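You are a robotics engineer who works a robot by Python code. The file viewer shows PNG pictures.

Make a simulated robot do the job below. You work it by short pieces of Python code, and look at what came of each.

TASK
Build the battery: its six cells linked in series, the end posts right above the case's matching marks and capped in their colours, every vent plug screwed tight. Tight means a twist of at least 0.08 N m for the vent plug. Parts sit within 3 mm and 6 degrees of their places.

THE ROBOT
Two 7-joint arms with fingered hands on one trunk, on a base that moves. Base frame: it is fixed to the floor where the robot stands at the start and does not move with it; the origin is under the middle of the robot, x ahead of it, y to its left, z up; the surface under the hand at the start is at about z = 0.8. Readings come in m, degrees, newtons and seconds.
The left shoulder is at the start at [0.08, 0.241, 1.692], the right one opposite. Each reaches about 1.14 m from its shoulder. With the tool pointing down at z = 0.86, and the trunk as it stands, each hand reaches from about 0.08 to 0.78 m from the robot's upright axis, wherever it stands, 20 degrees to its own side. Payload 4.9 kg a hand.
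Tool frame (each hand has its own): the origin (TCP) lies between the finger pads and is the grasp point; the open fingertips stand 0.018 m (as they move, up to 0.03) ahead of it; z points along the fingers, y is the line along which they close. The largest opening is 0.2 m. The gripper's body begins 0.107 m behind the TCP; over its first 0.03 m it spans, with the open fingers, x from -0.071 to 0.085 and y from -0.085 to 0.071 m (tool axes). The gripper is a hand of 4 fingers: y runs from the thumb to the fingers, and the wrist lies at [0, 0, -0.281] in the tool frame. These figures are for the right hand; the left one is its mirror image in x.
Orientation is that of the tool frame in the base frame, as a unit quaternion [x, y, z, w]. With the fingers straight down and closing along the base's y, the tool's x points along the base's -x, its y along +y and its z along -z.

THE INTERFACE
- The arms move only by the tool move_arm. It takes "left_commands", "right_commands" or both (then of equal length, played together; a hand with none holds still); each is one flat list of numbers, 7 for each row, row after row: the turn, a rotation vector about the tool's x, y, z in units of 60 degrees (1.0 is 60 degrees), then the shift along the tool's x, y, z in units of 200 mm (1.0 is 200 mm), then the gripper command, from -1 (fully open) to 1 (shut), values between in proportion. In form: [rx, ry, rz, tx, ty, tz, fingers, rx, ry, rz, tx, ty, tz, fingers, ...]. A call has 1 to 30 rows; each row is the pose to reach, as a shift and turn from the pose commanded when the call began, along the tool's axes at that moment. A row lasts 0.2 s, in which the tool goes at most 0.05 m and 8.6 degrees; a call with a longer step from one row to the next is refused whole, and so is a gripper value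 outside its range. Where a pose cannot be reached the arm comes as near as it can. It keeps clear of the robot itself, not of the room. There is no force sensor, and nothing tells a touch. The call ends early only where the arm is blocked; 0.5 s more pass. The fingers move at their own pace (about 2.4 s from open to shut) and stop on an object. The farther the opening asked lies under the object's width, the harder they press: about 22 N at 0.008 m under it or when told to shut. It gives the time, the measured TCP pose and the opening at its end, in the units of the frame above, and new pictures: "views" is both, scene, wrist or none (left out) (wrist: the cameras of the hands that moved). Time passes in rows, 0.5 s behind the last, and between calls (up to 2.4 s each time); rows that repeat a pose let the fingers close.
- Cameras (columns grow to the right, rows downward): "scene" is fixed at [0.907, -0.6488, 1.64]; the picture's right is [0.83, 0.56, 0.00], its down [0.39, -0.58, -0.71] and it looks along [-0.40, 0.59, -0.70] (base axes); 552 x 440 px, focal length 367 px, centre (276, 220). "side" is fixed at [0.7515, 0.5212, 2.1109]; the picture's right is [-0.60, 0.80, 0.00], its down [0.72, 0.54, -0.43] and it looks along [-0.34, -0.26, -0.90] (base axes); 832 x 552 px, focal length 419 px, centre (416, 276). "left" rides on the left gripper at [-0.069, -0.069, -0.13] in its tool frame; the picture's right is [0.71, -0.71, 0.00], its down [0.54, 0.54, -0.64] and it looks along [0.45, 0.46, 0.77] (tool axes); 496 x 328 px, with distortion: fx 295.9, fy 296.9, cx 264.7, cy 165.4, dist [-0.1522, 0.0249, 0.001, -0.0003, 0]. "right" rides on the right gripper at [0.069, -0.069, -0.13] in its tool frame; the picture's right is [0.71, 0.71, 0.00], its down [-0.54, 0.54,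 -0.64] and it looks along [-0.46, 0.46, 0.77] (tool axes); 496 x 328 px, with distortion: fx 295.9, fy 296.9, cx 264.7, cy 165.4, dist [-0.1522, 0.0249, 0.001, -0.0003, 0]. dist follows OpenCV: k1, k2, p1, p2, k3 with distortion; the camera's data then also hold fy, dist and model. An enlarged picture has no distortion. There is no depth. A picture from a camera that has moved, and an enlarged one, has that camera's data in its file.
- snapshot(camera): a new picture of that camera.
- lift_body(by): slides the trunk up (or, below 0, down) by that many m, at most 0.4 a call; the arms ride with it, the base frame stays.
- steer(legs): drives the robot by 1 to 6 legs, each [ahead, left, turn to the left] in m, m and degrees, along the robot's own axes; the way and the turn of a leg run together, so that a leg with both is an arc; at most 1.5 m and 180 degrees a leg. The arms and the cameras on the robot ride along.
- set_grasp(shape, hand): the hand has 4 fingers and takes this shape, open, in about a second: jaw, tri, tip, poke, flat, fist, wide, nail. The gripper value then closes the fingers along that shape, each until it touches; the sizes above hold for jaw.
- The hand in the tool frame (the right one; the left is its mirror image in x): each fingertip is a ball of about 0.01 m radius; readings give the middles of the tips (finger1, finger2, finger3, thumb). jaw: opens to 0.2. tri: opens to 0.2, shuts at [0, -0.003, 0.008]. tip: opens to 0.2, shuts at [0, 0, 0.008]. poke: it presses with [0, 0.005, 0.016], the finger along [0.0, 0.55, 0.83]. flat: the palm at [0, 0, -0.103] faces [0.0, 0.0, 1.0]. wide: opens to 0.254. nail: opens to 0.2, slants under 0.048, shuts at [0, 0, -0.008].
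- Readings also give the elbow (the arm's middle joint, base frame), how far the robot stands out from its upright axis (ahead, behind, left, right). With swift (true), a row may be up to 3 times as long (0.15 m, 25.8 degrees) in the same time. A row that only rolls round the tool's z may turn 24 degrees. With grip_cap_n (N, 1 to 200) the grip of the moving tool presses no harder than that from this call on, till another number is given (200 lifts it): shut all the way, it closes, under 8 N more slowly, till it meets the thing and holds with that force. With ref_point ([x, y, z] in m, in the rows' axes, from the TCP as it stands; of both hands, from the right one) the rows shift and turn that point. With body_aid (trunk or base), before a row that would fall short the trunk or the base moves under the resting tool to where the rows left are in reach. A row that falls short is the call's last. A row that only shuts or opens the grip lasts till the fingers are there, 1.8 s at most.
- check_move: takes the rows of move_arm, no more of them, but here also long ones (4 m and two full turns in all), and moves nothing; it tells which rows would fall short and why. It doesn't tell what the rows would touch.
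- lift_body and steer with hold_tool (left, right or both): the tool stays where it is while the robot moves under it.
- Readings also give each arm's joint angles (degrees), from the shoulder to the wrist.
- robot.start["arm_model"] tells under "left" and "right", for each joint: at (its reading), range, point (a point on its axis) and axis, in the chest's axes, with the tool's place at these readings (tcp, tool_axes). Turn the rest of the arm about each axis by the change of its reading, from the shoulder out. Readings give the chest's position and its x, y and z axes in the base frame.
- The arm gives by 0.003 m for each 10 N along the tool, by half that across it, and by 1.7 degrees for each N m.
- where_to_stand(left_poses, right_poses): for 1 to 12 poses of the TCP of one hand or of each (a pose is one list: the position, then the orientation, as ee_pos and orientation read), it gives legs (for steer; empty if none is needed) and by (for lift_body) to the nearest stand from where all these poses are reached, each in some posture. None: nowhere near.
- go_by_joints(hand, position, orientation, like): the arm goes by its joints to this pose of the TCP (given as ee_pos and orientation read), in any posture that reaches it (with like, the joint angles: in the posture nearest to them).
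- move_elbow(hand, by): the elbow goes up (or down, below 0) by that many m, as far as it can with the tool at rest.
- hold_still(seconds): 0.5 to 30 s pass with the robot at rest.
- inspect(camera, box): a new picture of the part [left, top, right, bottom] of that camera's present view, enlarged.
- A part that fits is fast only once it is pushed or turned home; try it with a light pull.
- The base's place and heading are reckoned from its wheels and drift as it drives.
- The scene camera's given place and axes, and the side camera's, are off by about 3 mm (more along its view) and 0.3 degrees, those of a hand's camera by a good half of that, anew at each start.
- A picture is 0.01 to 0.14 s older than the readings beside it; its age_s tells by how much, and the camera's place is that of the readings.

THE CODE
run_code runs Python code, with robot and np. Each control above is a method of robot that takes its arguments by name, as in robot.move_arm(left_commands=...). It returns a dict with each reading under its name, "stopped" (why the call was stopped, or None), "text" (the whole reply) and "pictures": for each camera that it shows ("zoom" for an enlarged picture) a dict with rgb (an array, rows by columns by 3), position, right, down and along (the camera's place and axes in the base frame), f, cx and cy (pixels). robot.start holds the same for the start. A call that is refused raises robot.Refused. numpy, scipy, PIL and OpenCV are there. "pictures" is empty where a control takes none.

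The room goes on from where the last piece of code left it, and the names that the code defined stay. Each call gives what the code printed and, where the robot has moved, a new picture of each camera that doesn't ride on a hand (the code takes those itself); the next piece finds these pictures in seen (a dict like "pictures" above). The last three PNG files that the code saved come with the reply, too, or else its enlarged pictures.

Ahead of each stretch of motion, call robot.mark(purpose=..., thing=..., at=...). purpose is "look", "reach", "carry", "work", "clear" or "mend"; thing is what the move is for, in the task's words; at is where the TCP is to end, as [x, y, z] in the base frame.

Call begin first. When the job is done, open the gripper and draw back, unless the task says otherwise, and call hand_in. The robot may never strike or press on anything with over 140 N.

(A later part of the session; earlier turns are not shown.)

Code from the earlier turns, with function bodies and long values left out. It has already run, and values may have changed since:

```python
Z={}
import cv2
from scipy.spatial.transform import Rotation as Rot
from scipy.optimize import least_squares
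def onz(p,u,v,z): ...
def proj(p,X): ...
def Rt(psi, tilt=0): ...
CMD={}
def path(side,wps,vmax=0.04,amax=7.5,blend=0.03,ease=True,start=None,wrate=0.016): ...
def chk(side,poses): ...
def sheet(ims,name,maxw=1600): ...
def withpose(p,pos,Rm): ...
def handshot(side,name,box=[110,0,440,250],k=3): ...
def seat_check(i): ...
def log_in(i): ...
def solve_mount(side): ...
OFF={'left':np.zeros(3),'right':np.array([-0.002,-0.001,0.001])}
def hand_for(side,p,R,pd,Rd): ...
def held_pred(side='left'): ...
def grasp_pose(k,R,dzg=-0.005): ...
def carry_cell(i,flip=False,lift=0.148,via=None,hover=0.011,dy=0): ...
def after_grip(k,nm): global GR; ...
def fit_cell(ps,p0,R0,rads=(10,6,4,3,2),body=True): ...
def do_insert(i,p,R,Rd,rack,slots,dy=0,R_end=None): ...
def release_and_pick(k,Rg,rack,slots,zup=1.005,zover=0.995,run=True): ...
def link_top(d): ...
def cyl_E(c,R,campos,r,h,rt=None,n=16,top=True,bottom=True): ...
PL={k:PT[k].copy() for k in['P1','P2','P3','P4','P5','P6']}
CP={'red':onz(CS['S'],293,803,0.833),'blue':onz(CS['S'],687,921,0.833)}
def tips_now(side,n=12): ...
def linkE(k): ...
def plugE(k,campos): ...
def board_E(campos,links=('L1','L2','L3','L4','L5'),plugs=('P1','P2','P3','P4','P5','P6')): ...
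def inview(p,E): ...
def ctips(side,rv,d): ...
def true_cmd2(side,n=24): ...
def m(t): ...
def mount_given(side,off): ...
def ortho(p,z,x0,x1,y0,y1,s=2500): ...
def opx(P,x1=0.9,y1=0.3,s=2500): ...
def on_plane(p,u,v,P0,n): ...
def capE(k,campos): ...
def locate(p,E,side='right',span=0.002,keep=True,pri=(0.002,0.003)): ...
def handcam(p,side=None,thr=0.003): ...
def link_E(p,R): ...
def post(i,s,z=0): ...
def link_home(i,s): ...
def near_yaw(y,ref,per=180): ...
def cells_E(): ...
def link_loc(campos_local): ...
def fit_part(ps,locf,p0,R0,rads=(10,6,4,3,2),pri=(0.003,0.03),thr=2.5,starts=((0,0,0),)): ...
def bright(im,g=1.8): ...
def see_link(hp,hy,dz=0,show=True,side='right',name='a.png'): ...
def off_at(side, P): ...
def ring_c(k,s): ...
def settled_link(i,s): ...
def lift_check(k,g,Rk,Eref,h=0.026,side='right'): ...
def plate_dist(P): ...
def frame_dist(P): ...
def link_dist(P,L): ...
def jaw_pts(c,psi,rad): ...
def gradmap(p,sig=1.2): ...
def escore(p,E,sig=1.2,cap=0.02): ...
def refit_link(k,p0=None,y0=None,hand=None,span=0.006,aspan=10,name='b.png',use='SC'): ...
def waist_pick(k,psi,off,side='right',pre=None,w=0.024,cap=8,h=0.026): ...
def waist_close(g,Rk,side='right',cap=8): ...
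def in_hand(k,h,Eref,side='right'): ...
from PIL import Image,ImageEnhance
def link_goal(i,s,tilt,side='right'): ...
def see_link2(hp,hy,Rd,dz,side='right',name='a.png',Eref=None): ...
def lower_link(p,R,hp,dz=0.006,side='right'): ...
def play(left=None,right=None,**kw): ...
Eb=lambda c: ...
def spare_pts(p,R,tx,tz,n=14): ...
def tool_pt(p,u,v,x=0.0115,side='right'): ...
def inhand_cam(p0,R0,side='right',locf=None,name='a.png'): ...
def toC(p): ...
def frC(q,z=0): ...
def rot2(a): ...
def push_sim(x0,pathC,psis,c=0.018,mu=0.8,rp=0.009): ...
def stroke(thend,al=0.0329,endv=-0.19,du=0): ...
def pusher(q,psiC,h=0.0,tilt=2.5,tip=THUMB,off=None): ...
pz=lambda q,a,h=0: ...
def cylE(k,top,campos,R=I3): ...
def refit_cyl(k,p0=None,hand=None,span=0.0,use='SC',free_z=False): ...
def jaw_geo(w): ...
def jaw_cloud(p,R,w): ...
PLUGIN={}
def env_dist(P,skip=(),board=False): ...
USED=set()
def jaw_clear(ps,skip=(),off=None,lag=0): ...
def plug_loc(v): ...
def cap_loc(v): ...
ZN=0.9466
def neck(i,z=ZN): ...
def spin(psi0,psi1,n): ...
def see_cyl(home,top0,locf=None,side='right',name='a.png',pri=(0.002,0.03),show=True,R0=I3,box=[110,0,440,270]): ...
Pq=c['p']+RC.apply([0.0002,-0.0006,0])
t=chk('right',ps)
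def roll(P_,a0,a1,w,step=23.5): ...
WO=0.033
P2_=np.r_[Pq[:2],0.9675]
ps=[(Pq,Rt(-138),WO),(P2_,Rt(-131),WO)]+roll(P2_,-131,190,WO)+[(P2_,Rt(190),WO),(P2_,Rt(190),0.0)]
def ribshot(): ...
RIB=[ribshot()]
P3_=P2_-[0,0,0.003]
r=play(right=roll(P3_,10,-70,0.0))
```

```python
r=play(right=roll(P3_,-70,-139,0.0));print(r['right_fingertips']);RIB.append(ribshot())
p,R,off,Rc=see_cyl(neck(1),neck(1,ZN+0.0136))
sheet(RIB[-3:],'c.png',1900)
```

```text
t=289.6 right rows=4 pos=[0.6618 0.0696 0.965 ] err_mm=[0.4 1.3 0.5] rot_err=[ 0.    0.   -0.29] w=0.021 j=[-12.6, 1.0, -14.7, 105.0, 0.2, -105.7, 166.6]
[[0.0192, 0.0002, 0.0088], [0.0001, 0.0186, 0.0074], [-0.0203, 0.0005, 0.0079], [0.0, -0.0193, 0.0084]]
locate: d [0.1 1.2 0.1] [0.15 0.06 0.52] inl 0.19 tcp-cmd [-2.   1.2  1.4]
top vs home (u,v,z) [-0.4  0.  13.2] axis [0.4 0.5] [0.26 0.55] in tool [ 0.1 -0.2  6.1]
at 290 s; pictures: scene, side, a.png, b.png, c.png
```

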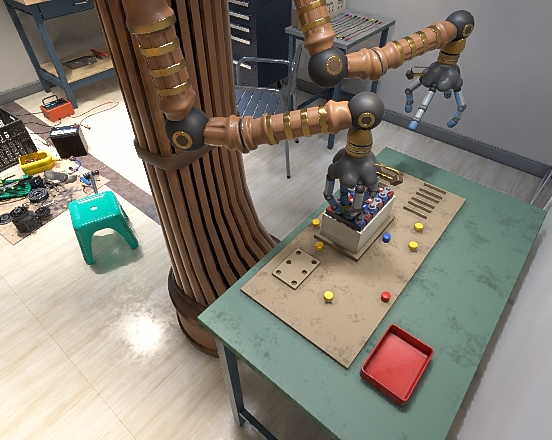

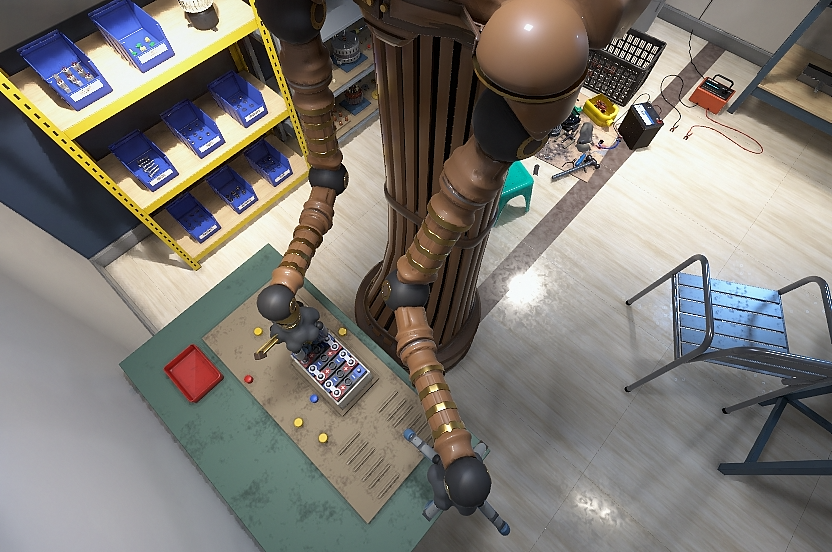

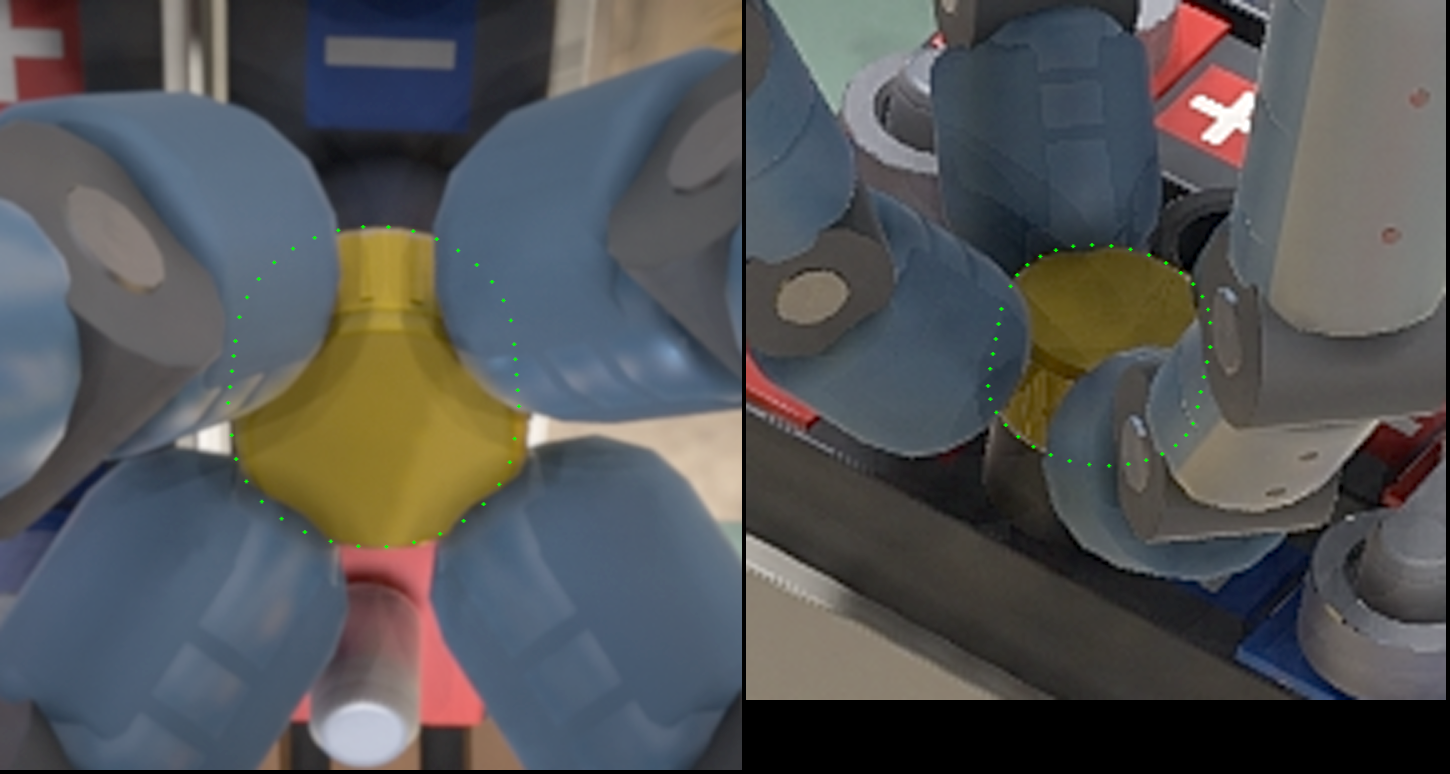

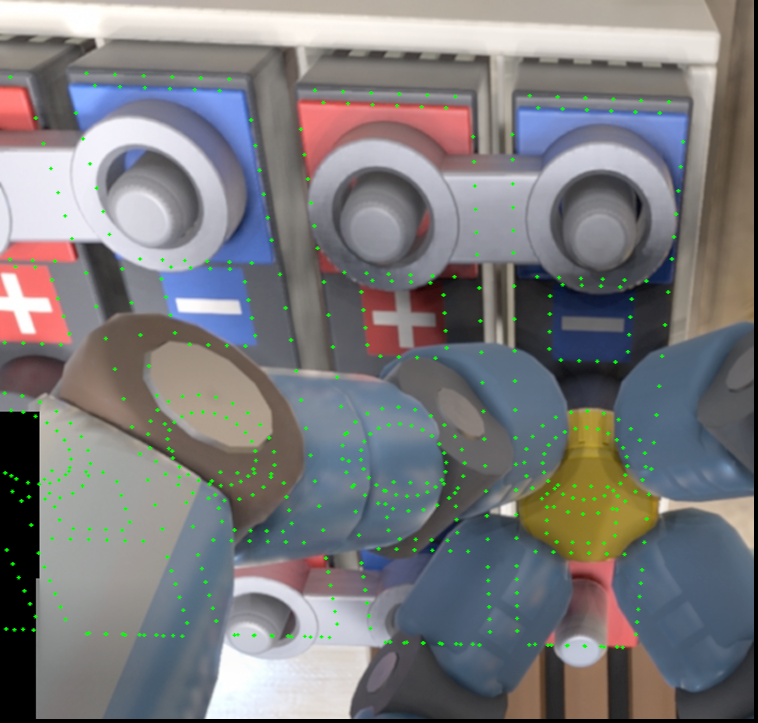

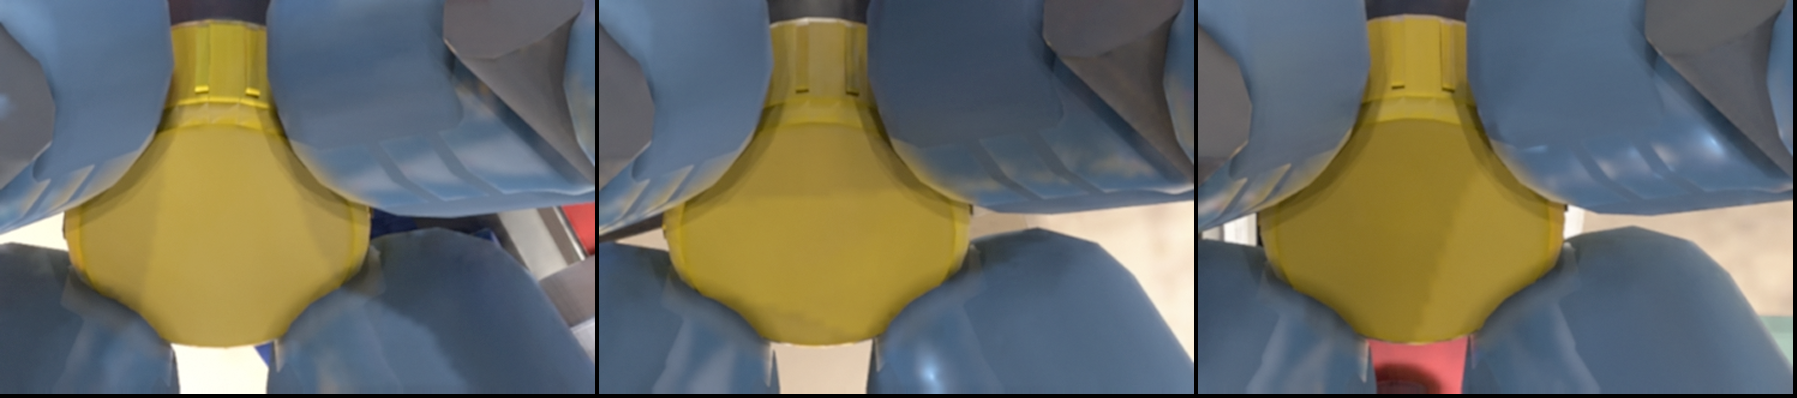

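```python
P4_=P3_+[0,0,0.0003]
robot.mark(purpose='work',thing='vent plug',at=P4_.tolist())
ps=[(P3_,Rt(-139),WO),(P4_,Rt(-132),WO)]+roll(P4_,-132,30,WO)+[(P4_,Rt(30),0.0)]
r=play(right=ps,grip_cap_n=6);print(r['right_fingertips']);RIB=[ribshot()]
P5_=P4_-[0,0,0.001]
r=play(right=[(P5_,Rt(24),0.0)]+roll(P5_,24,-33,0.0));print(r['right_fingertips']);RIB.append(ribshot())
p,R,off,Rc=see_cyl(neck(1),neck(1,ZN+0.013))
sheet(RIB,'c.png',1900)
```

```text
t=294.0 right rows=11 pos=[0.6619 0.07   0.9656] err_mm=[0.5 1.7 0.8] rot_err=[-0.26  0.02  0.25] w=0.0191 j=[-10.7, 1.2, -16.8, 104.9, 0.1, -105.9, -2.6]
[[0.0199, 0.0007, 0.0083], [0.0002, 0.0189, 0.0085], [-0.019, -0.0001, 0.0087], [0.0, -0.0193, 0.0084]]
t=295.5 right rows=5 pos=[0.6596 0.0691 0.9642] err_mm=[-1.8  0.8  0.4] rot_err=[-0.05 -0.16 -0.03] w=0.0198 j=[-11.7, 1.0, -15.8, 104.9, 0.1, -105.6, 60.4]
[[0.0196, -0.0026, 0.0078], [0.0021, 0.0191, 0.0076], [-0.0187, 0.001, 0.0069], [0.0, -0.0193, 0.0084]]
locate: d [-0.4 -0.4  0.4] [-0.07 -0.1  -0.02] inl 0.36 tcp-cmd [-2.5 -0.4  1.7]
top vs home (u,v,z) [ 0.3 -0.1 13.2] axis [0.5 0.8] [0.31 0.57] in tool [2.1 0.4 5.7]
at 295 s; pictures: scene, side, a.png, b.png, c.png
```

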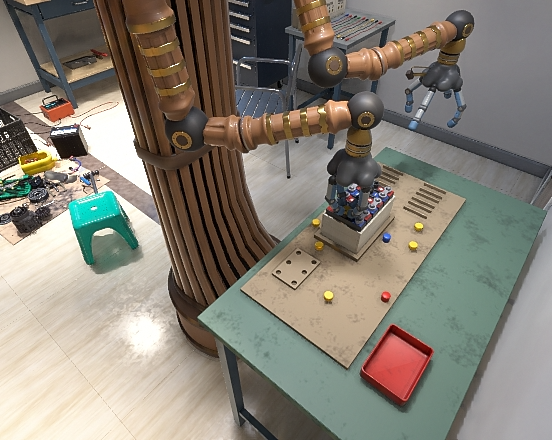

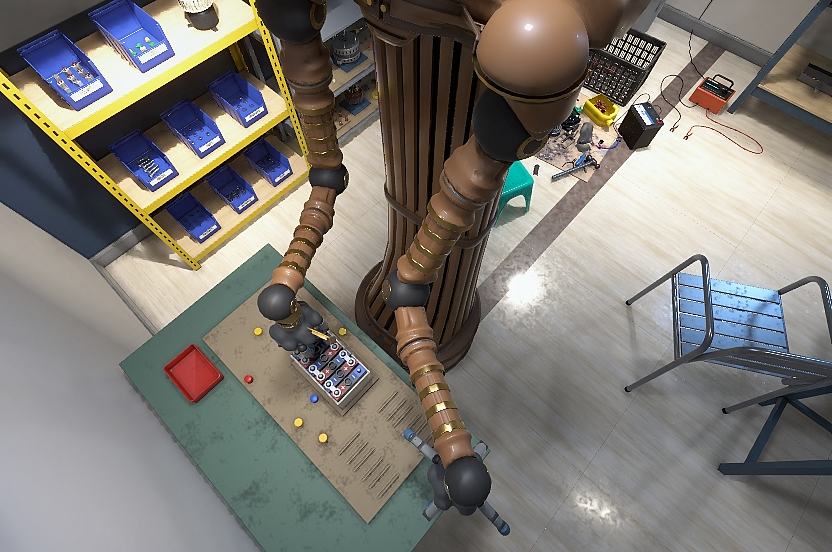

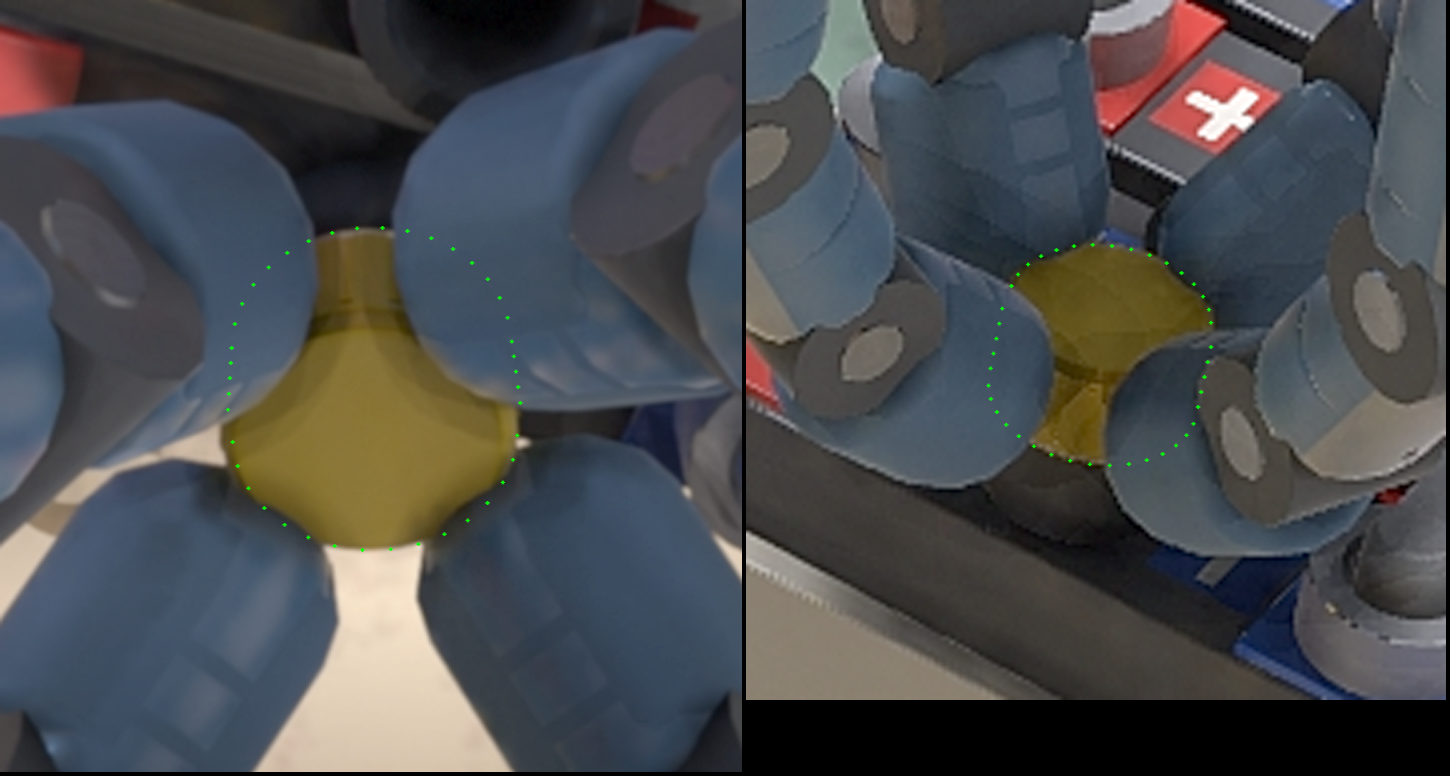

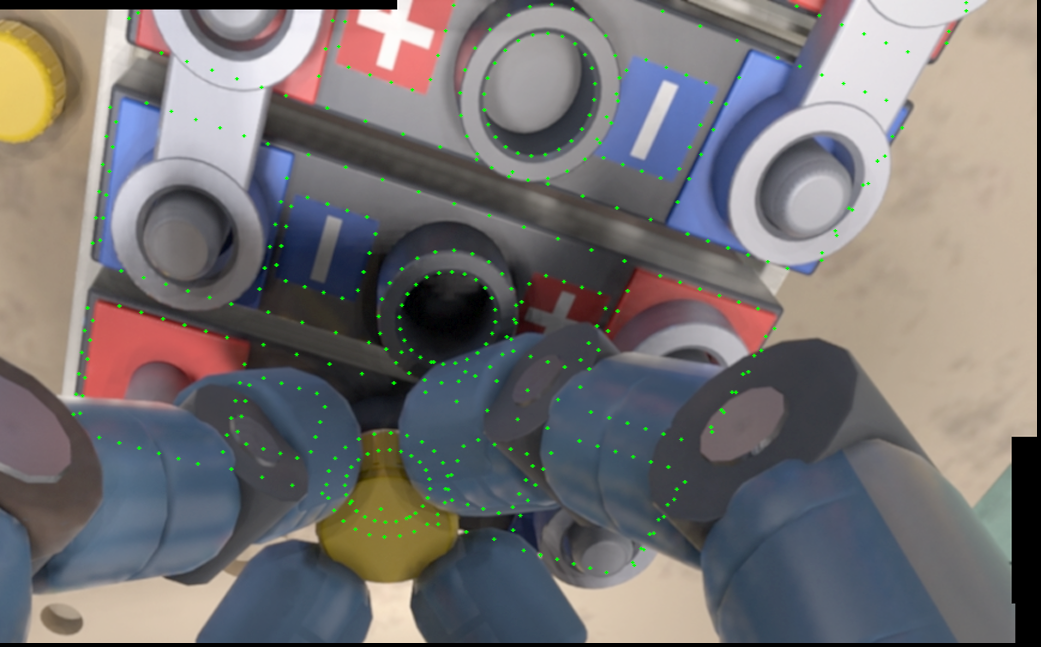

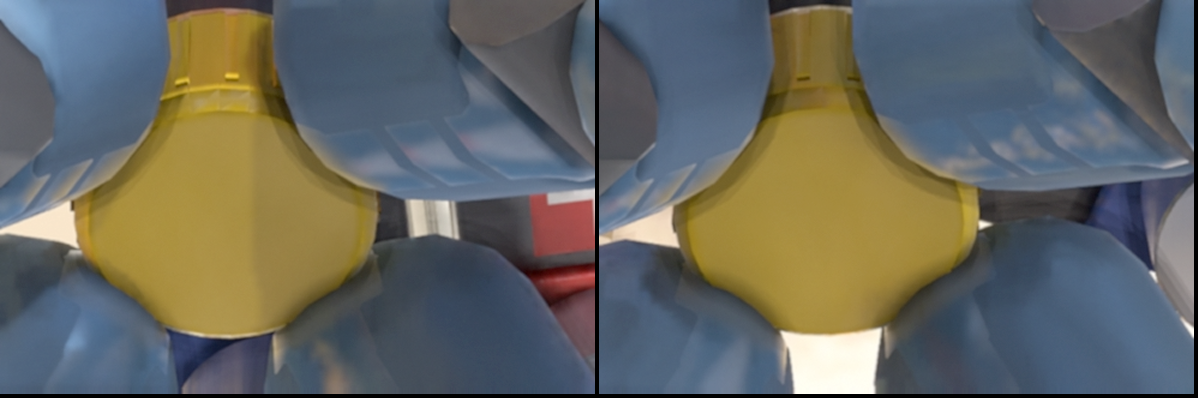

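```python
r=play(right=[(P5_,Rt(-46),0.0),(P5_,Rt(-58),0.0)]);print(r['right_fingertips']);RIB.append(ribshot())
print(np.round(tips_now('right')*1000,1))
LD=handcam(handshot('right','LD',box=[20,0,480,150],k=3))
r=play(right=[(P5_,Rt(-58),WO)]);print(r['right_fingertips']);RIB.append(ribshot())
UL=handcam(handshot('right','UL',box=[20,0,480,150],k=3))
sheet(RIB,'c.png',1300)
sheet([np.asarray(LD['rgb']).astype(np.uint8),np.asarray(UL['rgb']).astype(np.uint8)],'a.png',1500)
```

```text
t=296.5 right rows=2 pos=[0.6611 0.069  0.9642] err_mm=[-0.3  0.7  0.4] rot_err=[0.   0.   0.05] w=0.019 j=[-12.1, 1.0, -15.4, 104.9, 0.3, -105.6, 85.3]
[[0.0192, -0.0028, 0.0086], [0.0021, 0.0191, 0.0076], [-0.0192, 0.0035, 0.0078], [0.0, -0.0193, 0.0084]]
[[ 19.   -3.1   7.8]
 [  1.8  18.8   7.8]
 [-19.    3.    7.8]
 [ -0.1 -19.4   7.8]]
t=297.8 right rows=1 pos=[0.6615 0.0687 0.9629] err_mm=[ 0.1  0.4 -0.9] rot_err=[0.   0.   0.05] w=0.0328 j=[-12.0, 1.0, -15.3, 104.8, 0.2, -105.6, 85.2]
[[0.0263, 0.0001, 0.0078], [0.0004, 0.0263, 0.0076], [-0.026, 0.0001, 0.0076], [0.0001, -0.026, 0.0075]]
at 298 s; pictures: scene, side, c.png, a.png
```

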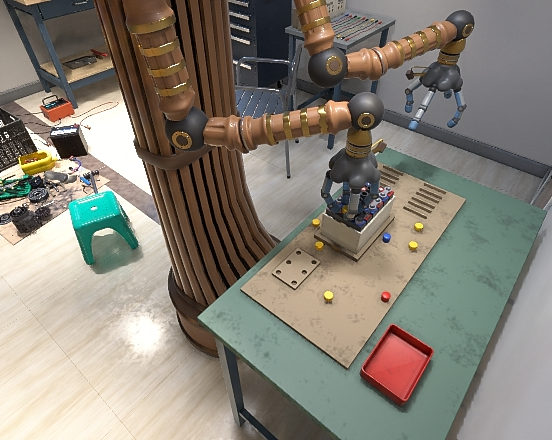

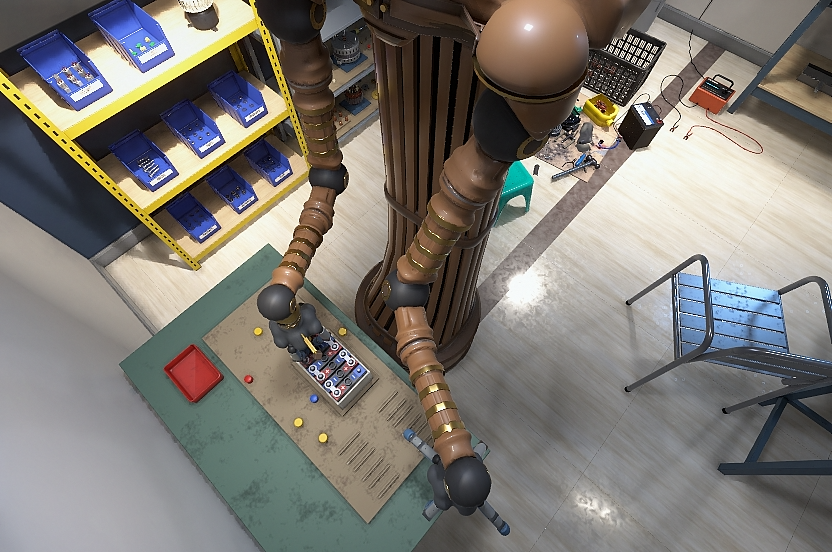

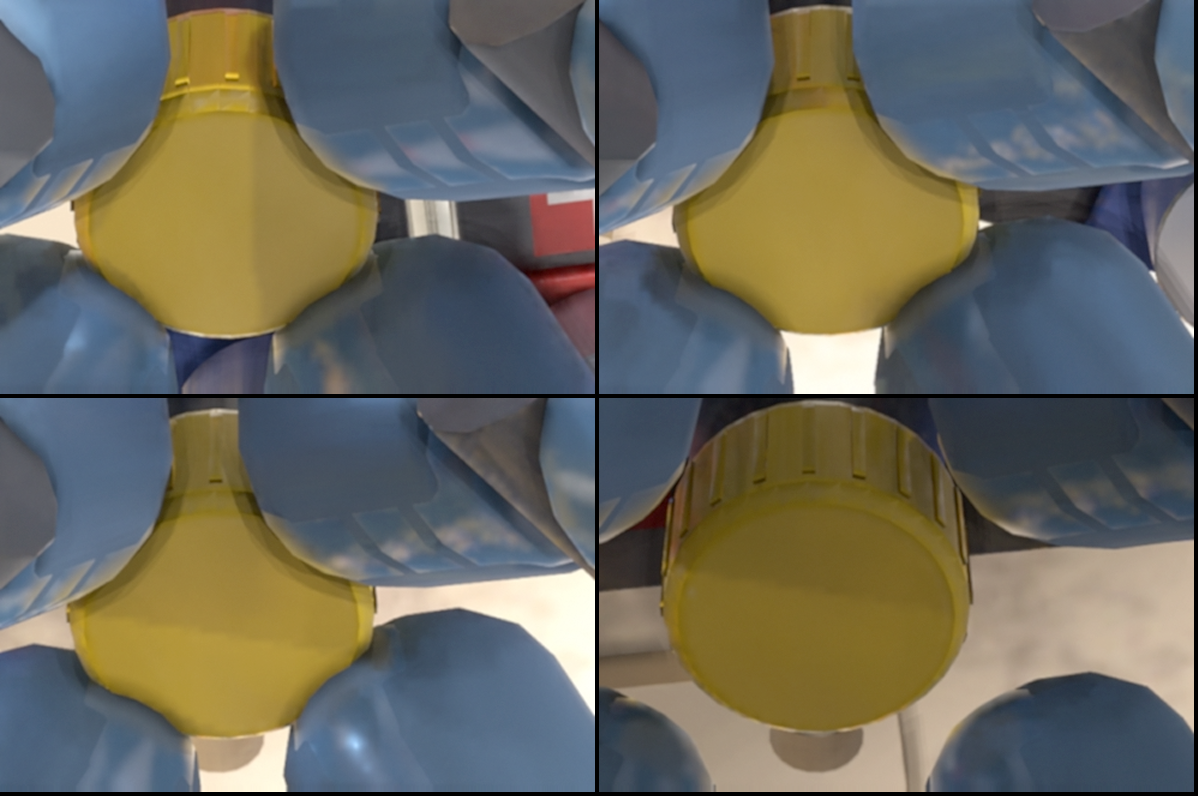

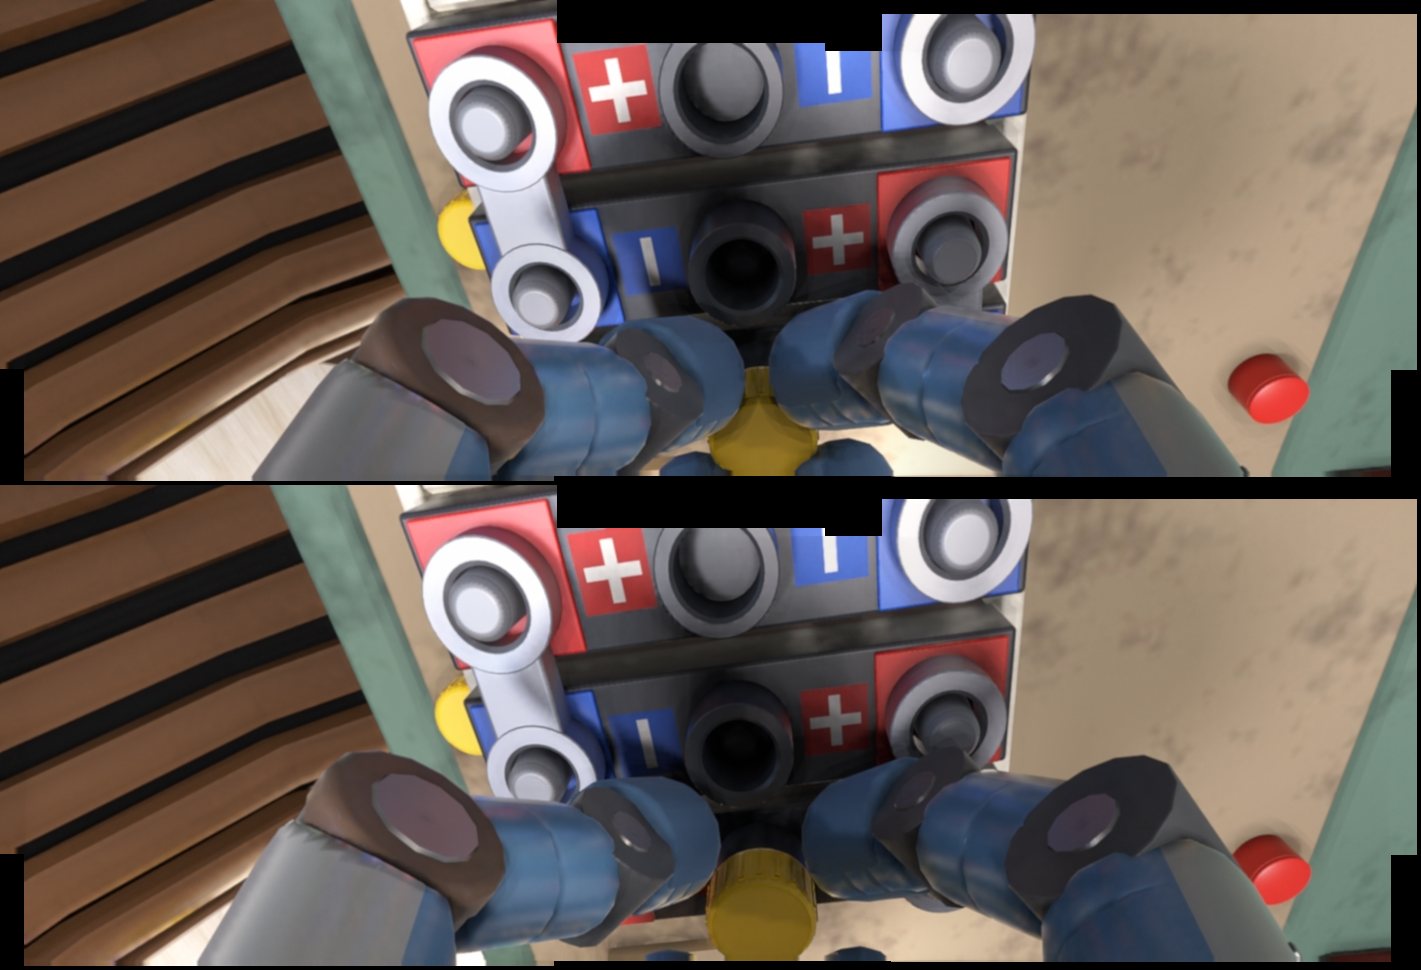

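```python
def finger_mask(p,cmd,shape='jaw',w=(0.02,0.034)):
    H,W=p['rgb'].shape[:2];m=np.zeros((H,W),np.uint8)
    for w_ in w:
        P,rr=jaw_cloud(cmd['p']+OFF['right'],cmd['R'],w_);P=P[:-1];rr=rr[:-1]
        for q,r_ in zip(P,rr):
            zc=(q-p['position'])@p['along']
            if zc>0.02:
                u=proj(p,q[None])[0];cv2.circle(m,(int(np.clip(u[0],-5e3,5e3)),int(np.clip(u[1],-5e3,5e3))),int(p['f']*(r_*1.25+0.003)/zc),255,-1)
    return m
def depth_pt(p,u,v,cell_skip=None):
    q=onz(p,u,v,0.937);c_=toC(q)
    if abs(c_[0])<0.056 and abs(c_[1])<0.099:
        i=int(np.clip(np.round(c_[1]/0.0329+3.5),1,6))
        return (q,0) if i!=cell_skip else (None,0)
    o=p['position']
    for z in np.linspace(0.95,0.816,14):
        c_=toC(onz(p,u,v,z))
        if abs(c_[0])<0.07 and abs(c_[1])<0.11:return None,0
    q=onz(p,u,v,0.8163)
    if (q-o)@p['along']<0:return None,0
    c_=toC(q)
    if -0.11<c_[0]<0.215 and -0.39<c_[1]<0.36:return q,1
    q=onz(p,u,v,0.80)
    if 0.53<q[0]<1.1 and -0.38<q[1]<0.52:return q,1
    return None,0
def springback(A,B,cell_skip=None,show=None,mask=None):
    ga,gb=[cv2.GaussianBlur(cv2.cvtColor(np.asarray(x['rgb']).astype(np.uint8),cv2.COLOR_RGB2GRAY),(0,0),1.0) for x in(A,B)]
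    bad=((np.asarray(A['rgb']).max(2)<3)|(np.asarray(B['rgb']).max(2)<3)).astype(np.uint8)*255
    bad=cv2.dilate(bad|(finger_mask(A,A['cmd']) if mask is None else mask),np.ones((31,31),np.uint8))
    hp_=[cv2.normalize(np.clip((g.astype(np.float32)+8)/(cv2.GaussianBlur(g.astype(np.float32),(0,0),12)+8)-1,-0.4,0.4),None,0,255,cv2.NORM_MINMAX).astype(np.uint8) for g in(ga,gb)]
    hp_=[np.clip(128+300*((g.astype(np.float32)+8)/(cv2.GaussianBlur(g.astype(np.float32),(0,0),12)+8)-1),0,255).astype(np.uint8) for g in(ga,gb)]
    pts=cv2.goodFeaturesToTrack(hp_[0],600,0.01,12,mask=255-bad,blockSize=15)
    q,st_,_=cv2.calcOpticalFlowPyrLK(hp_[0],hp_[1],pts,None,winSize=(31,31),maxLevel=2)
    b_,st2,_=cv2.calcOpticalFlowPyrLK(hp_[1],hp_[0],q,None,winSize=(31,31),maxLevel=2)
    ok=(st_[:,0]==1)&(st2[:,0]==1)&(np.linalg.norm((b_-pts)[:,0],axis=1)<0.3)
    P=[];U=[];K=[];U0=[]
    for a_,c_ in zip(pts[ok,0],q[ok,0]):
        X,k=depth_pt(A,a_[0],a_[1],cell_skip)
        if X is not None:P.append(X);U.append(c_);K.append(k);U0.append(a_)
    P=np.array(P);U=np.array(U);K=np.array(K);tcp=A['cmd']['p']+OFF['right'];RA=np.c_[A['right'],A['down'],A['along']]
    def f(x):
        dR=Rot.from_rotvec(np.radians(x[3:]));c_=withpose(B,tcp+x[:3]/1000+dR.apply(A['position']-tcp),dR.as_matrix()@RA)
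        return (proj(c_,P)-U).ravel()
    s=least_squares(f,np.zeros(6),loss='cauchy',f_scale=0.3);e=np.linalg.norm(s.fun.reshape(-1,2),axis=1)
    cov=np.linalg.inv(s.jac.T@s.jac)*0.3**2
    print('n',(K==0).sum(),(K==1).sum(),'inl',(e<0.6).sum(),'shift mm',np.round(s.x[:3],2),'rot deg',np.round(s.x[3:],3),'+-',np.round(np.sqrt(cov[5,5]),3),'=> twist Nm',round(-s.x[5]/1.7,3),'push N',round(-s.x[2]/0.3,1))
    if show:
        im=np.asarray(A['rgb']).astype(np.uint8).copy()
        for a_,ee in zip(U0,e):cv2.circle(im,(int(a_[0]),int(a_[1])),3,(0,255,0) if ee<0.6 else (255,0,255),-1)
        Image.fromarray(im).save(show)
    return s.x
x=springback(LD,UL,1,'a.png')
```

```text
n 148 2 inl 74 shift mm [-0.01 -1.48 -1.26] rot deg [ 0.775 -0.298 -0.355] +- 0.016 => twist Nm 0.209 push N 4.2
at 298 s; pictures: a.png
```

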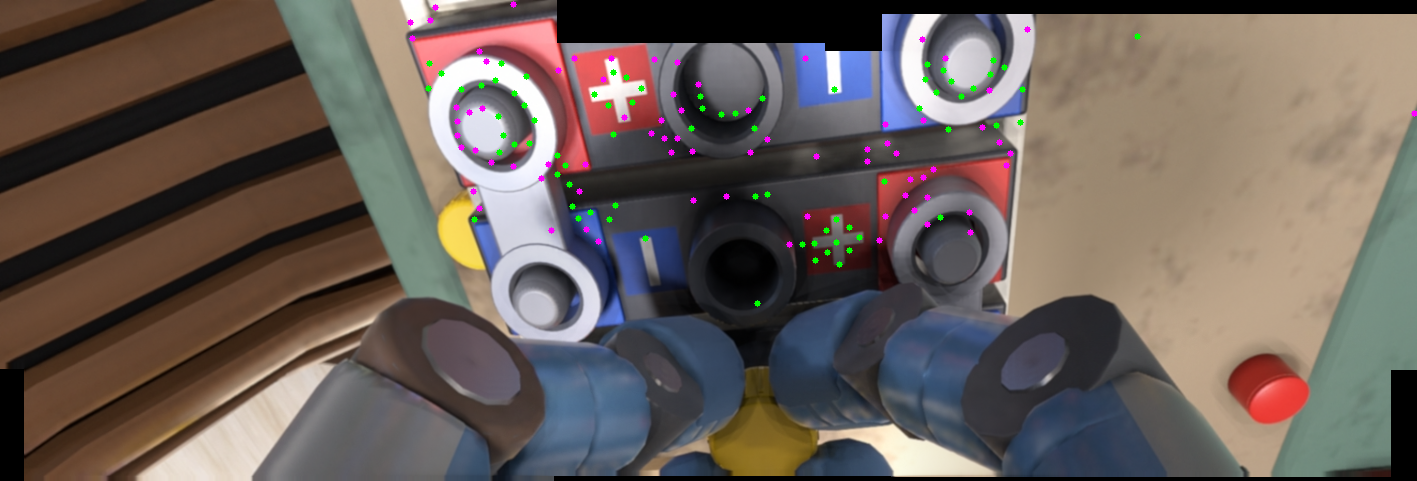

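```python
def springback(A,B,cell_skip=None,show=None,mask=None,usecells=True,tp=0.1):
    ga,gb=[cv2.GaussianBlur(cv2.cvtColor(np.asarray(x['rgb']).astype(np.float32),cv2.COLOR_RGB2GRAY),(0,0),1.5) for x in(A,B)]
    bad=((np.asarray(A['rgb']).max(2)<3)|(np.asarray(B['rgb']).max(2)<3)).astype(np.uint8)*255
    bad=bad|(finger_mask(A,A['cmd']) if mask is None else mask)
    la,lb=[np.log(g+8) for g in(ga,gb)];la=la-cv2.GaussianBlur(la,(0,0),14);lb=lb-cv2.GaussianBlur(lb,(0,0),14)
    H,W=la.shape;h=22;m=12;P=[];U=[];K=[];U0=[];Wt=[]
    for v in range(h+m,H-h-m,20):
        for u in range(h+m,W-h-m,20):
            if bad[v-h-6:v+h+6,u-h-6:u+h+6].any():continue
            X,k=depth_pt(A,u,v,cell_skip)
            if X is None or (k==0 and not usecells):continue
            T=la[v-h:v+h+1,u-h:u+h+1];S_=lb[v-h-m:v+h+m+1,u-h-m:u+h+m+1]
            cc=cv2.matchTemplate(S_,T,cv2.TM_CCOEFF_NORMED);j,i=np.unravel_index(cc.argmax(),cc.shape)
            if cc[j,i]<0.85 or min(i,j)<1 or max(i,j)>2*m-1:continue
            Hs=-np.array([[cc[j,i+1]-2*cc[j,i]+cc[j,i-1],(cc[j+1,i+1]+cc[j-1,i-1]-cc[j+1,i-1]-cc[j-1,i+1])/4],[0,cc[j+1,i]-2*cc[j,i]+cc[j-1,i]]]);Hs[1,0]=Hs[0,1]
            ev=np.linalg.eigvalsh(Hs)
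            if ev[0]<0.002:continue
            d=np.linalg.solve(Hs,[(cc[j,i+1]-cc[j,i-1])/2,(cc[j+1,i]-cc[j-1,i])/2])
            if np.abs(d).max()>1:continue
            P.append(X);U.append([u+i-m+d[0],v+j-m+d[1]]);K.append(k);U0.append((u,v))
    P=np.array(P);U=np.array(U);K=np.array(K);tcp=A['cmd']['p']+OFF['right'];RA=np.c_[A['right'],A['down'],A['along']]
    def f(x):
        dR=Rot.from_rotvec(np.radians(x[3:]));c_=withpose(B,tcp+x[:3]/1000+dR.apply(A['position']-tcp),dR.as_matrix()@RA)
        return np.r_[(proj(c_,P)-U).ravel(),x[3:5]/tp*0.3]
    s=least_squares(f,np.zeros(6),loss='soft_l1',f_scale=0.3);s=least_squares(f,s.x,loss='cauchy',f_scale=0.3);e=np.linalg.norm(s.fun[:-2].reshape(-1,2),axis=1)
    cov=np.linalg.inv(s.jac.T@s.jac)*0.3**2
    print('n',(K==0).sum(),(K==1).sum(),'inl',(e[K==0]<0.6).sum(),(e[K==1]<0.6).sum(),'shift mm',np.round(s.x[:3],2),'rot deg',np.round(s.x[3:],3),'+-',np.round(np.sqrt(cov[5,5]),3),'=> twist Nm',round(-s.x[5]/1.7,3),'push N',round(-s.x[2]/0.3,1))
    if show:
        im=np.asarray(A['rgb']).astype(np.uint8).copy()
        for a_,b_,ee in zip(U0,U,e):
            cv2.circle(im,a_,2,(0,255,0) if ee<0.6 else (255,0,255),-1);cv2.line(im,a_,(int(a_[0]+3*(b_[0]-a_[0])),int(a_[1]+3*(b_[1]-a_[1]))),(0,255,255),1)
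        Image.fromarray(im).save(show)
    return s.x
x=springback(LD,UL,1,'a.png');x=springback(LD,UL,1,None,usecells=False)
```

```text
n 205 119 inl 82 92 shift mm [ 0.04 -1.12 -0.54] rot deg [ 0.129 -0.194 -0.353] +- 0.01 => twist Nm 0.207 push N 1.8
n 0 119 inl 0 98 shift mm [ 0.49 -0.72  0.44] rot deg [ 0.087  0.029 -0.404] +- 0.019 => twist Nm 0.238 push N -1.5
at 298 s; pictures: a.png
```

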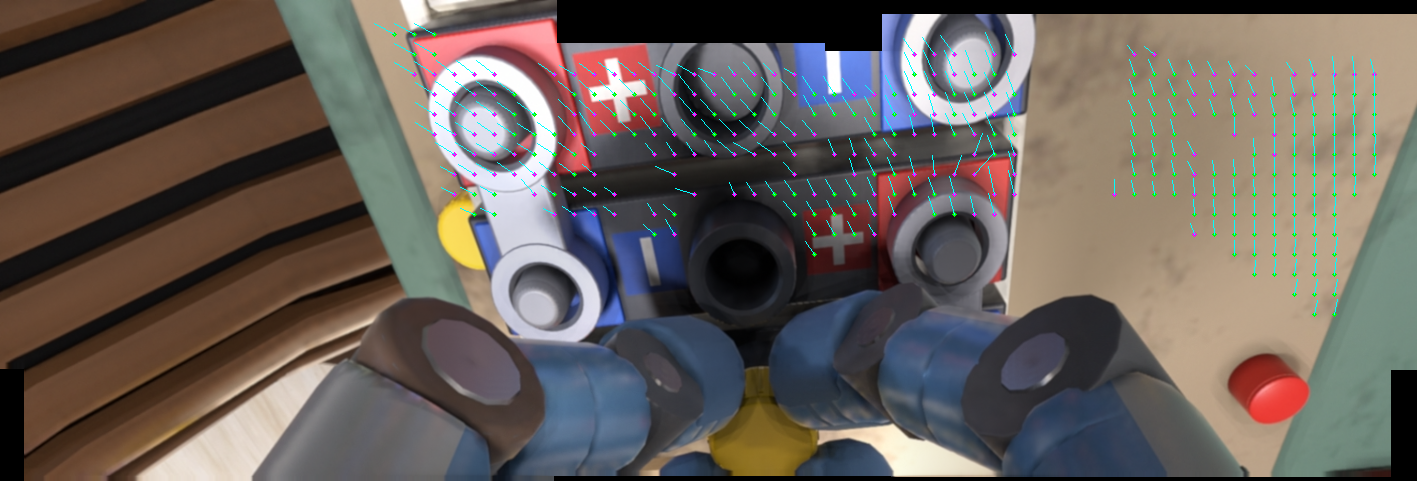

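```python
PLUGIN[1]=ZN+0.013
def wp_rot(side,wps,**kw):
    """waypoints (p,psi,w) with psi unwrapped; inserts mid points so that the turn goes the way asked"""
    out=[];p0=CMD[side]['p'];a0=PSI[side];w0=CMD[side]['w']
    for p_,a,w in wps:
        n=int(np.ceil(abs(a-a0)/120)) or 1
        for t in np.arange(1,n+1)/n:out.append((p0+(np.array(p_)-p0)*t,Rt(a0+(a-a0)*t),w0+(w-w0)*t))
        p0,a0,w0=np.array(p_),a,w
    return path(side,out,**kw)
PSI={'right':-58}
def fetch(k,psi,via,off=np.array([-0.0018,0.0004,0.0014]),dz=0.0042,w=0.036,thing='vent plug',cap=8,go=True,amax=8.3):
    D=CP if k in CP else PL;g=D[k]+[0,0,dz]-off;c=CMD['right']
    ps=wp_rot('right',via(c,g)+[(g+[0,0,0.022],psi,w)],vmax=0.035,blend=0.018,amax=amax)+[(g+[0,0,z],Rt(psi),w) for z in(0.013,0.005,0.0)]
    cl=jaw_clear(ps,(k,),lag=2);t=chk('right',ps);print(len(ps),cl,t.split('\n')[0])
    if go:
        assert t.startswith('every') and cl[2:].min()>1
        robot.mark(purpose='reach',thing=thing,at=g.tolist())
        r=play(right=ps+[(g,Rt(psi),0.0)],grip_cap_n=cap);print(r['right_fingertips']);PSI['right']=psi;USED.add(k)
    return g
def bring(H,psi,via,thing='vent plug',go=True,amax=8.3):
    c=CMD['right'];st=[(c['p']+[0,0,0.006],c['R'],0.0)]
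    ps=wp_rot('right',via(c,H)+[(H+[0,0,0.016],psi,0.0),(H,psi,0.0)],vmax=0.033,blend=0.018,amax=amax)
    cl=jaw_clear(ps);t=chk('right',ps);print(len(ps),cl,t.split('\n')[0])
    if go:
        assert t.startswith('every') and cl[1:].min()>1
        robot.mark(purpose='carry',thing=thing,at=H.tolist())
        r=play(right=ps);print(r['right_fingertips']);PSI['right']=psi
g=fetch('P1',110,lambda c,g:[(c['p']+[0,0,0.035],-55,WO),(np.array([0.70,-0.05,0.995]),50,0.036),(g+[0,0,0.07],105,0.036)])
OFF['right']=np.array([-0.0015,0.0008,0.0016])
Hn=neck(3,ZN+0.004+0.0203+0.0044)-OFF['right']
bring(Hn,195,lambda c,H:[(c['p']+[-0.002,0.004,0.06],122,0.0),(np.array([0.695,-0.03,0.997]),158,0.0),(H+[0.005,-0.02,0.022],193,0.0)])
p,R,off,Rc=see_cyl(neck(3),Hn+OFF['right']-[0,0,0.0044])
```

```text
26 [ 9 24 22 22 24 25 27 31 36 42 49 57 66 77 83 82 83 86 89 94 84 63 53 47 42 39] every row is in reach
t=304.5 right rows=27 pos=[ 0.7234 -0.1261  0.8384] err_mm=[ 0.1  0.1 -1. ] rot_err=[ 0.21  0.15 -0.19] w=0.019 j=[3.7, 2.2, -5.6, 86.1, 0.4, -88.2, -108.0]
[[0.0198, 0.0002, 0.0078], [0.0012, 0.0213, 0.0081], [-0.019, -0.0001, 0.0072], [0.0005, -0.0178, 0.0081]]
13 [52 75 92 94 80 70 61 40 23 20 22 22 11] every row is in reach
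t=307.7 right rows=13 pos=[0.6692 0.1344 0.9738] err_mm=[0.5 0.3 0.1] rot_err=[-0.25  0.05  0.11] w=0.0175 j=[-12.7, 6.7, -23.0, 100.1, 2.5, -106.1, -159.1]
[[0.0189, -0.0006, 0.0078], [-0.0004, 0.0201, 0.0082], [-0.019, -0.0001, 0.0072], [0.0005, -0.0178, 0.0081]]
locate: d [ 0.3  0.4 -1.5] [0.19 0.42 0.28] inl 0.25 tcp-cmd [-1.2  1.2  0.1]
top vs home (u,v,z) [-1.6 -0.1 23.4] axis [-0.5 -0.3] [0.33 0.43] in tool [-0.2  1.9  3.8]
at 308 s; pictures: scene, side, a.png, b.png
```

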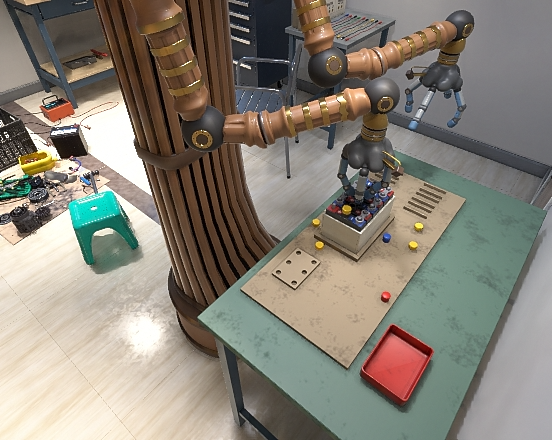

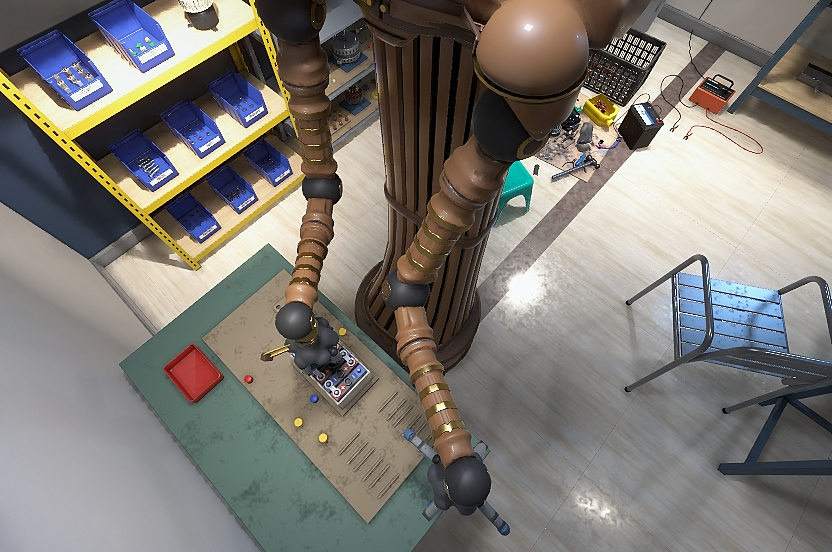

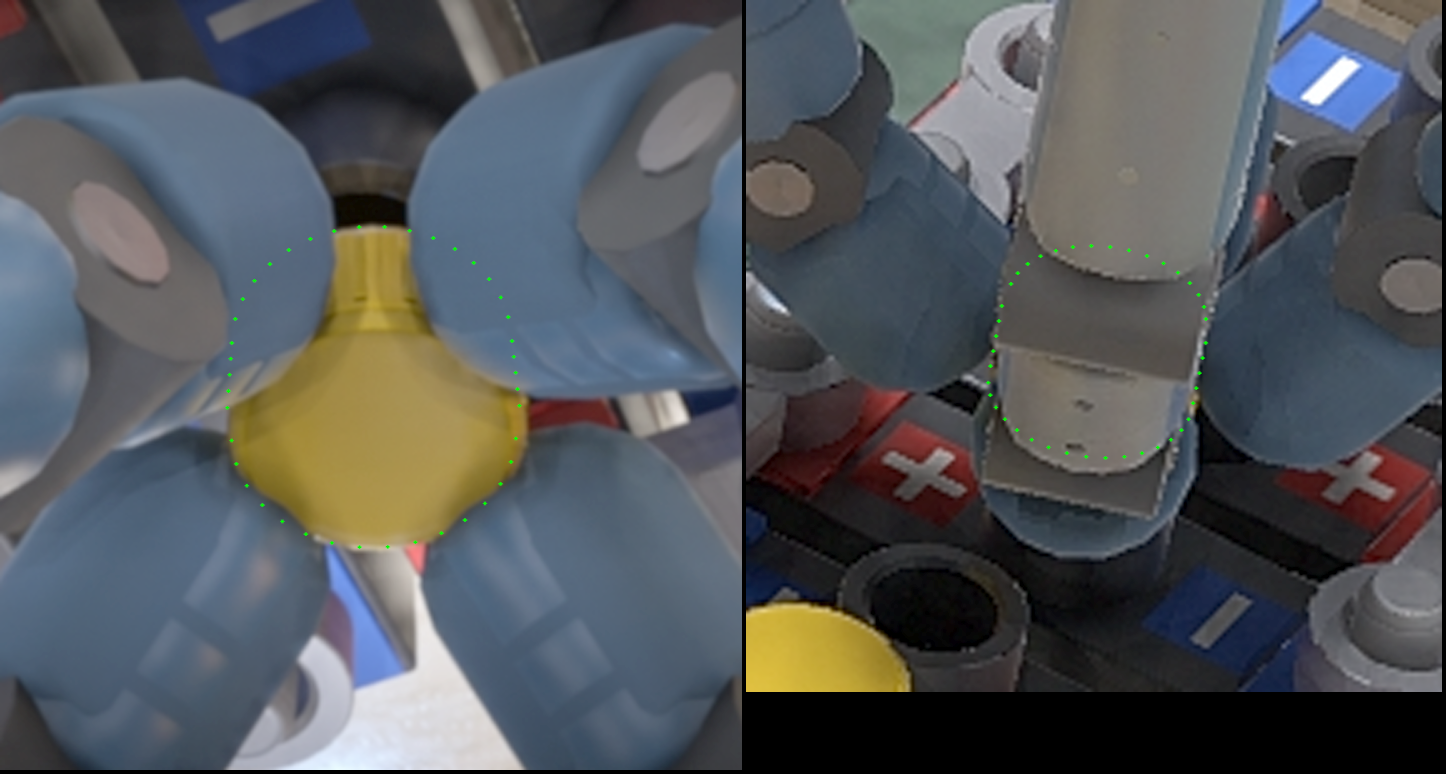

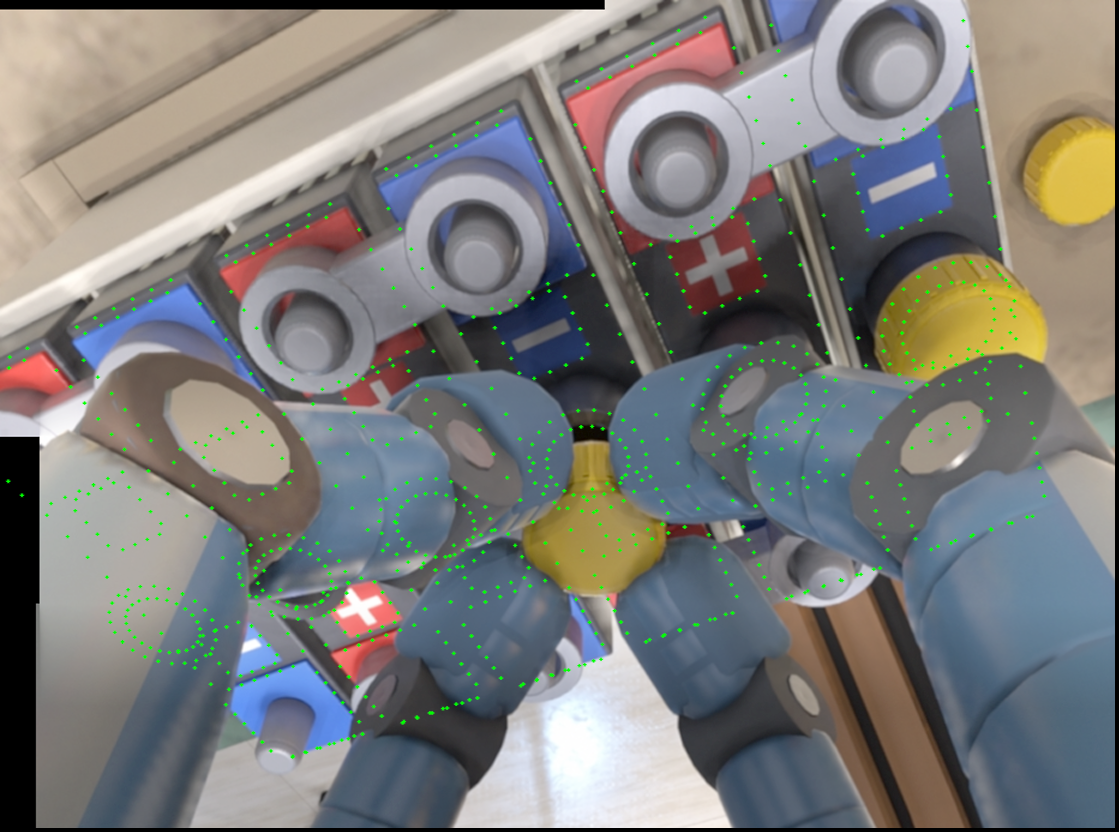

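```python
c=CMD['right'];d=neck(3)-p;d[2]=0;Pi=c['p']+d*0.9
Pax=np.r_[neck(3)[:2]-[-0.0016,0.0008],0.9654]
print(Pi,Pax)
robot.mark(purpose='work',thing='vent plug',at=Pax.tolist())
ps=[(np.r_[Pi[:2],z],Rt(195),0.0) for z in(0.9725,0.970,0.9675,0.9654)]
r=play(right=ps);print(r['right_fingertips'])
p,R,off,Rc=see_cyl(neck(3),neck(3,ZN+0.019));RIB=[ribshot()]
```

```text
[0.6702 0.1341 0.9737] [0.6688 0.1341 0.9654]
t=308.8 right rows=4 pos=[0.671  0.1347 0.9689] err_mm=[0.8 0.6 3.5] rot_err=[-0.16 -0.02  0.11] w=0.0184 j=[-12.6, 6.7, -23.0, 99.2, 2.5, -105.2, -159.2]
[[0.0189, -0.0006, 0.0078], [-0.0004, 0.0201, 0.0082], [-0.019, -0.0001, 0.0072], [0.0005, -0.0178, 0.0081]]
locate: d [0.1 0.9 1.3] [0.12 0.33 0.26] inl 0.22 tcp-cmd [-1.4  1.7  2.9]
top vs home (u,v,z) [-0.5  0.7 18. ] axis [-0.3 -0.6] [0.31 0.4 ] in tool [-0.4  1.9  3.7]
at 309 s; pictures: scene, side, a.png, b.png
```

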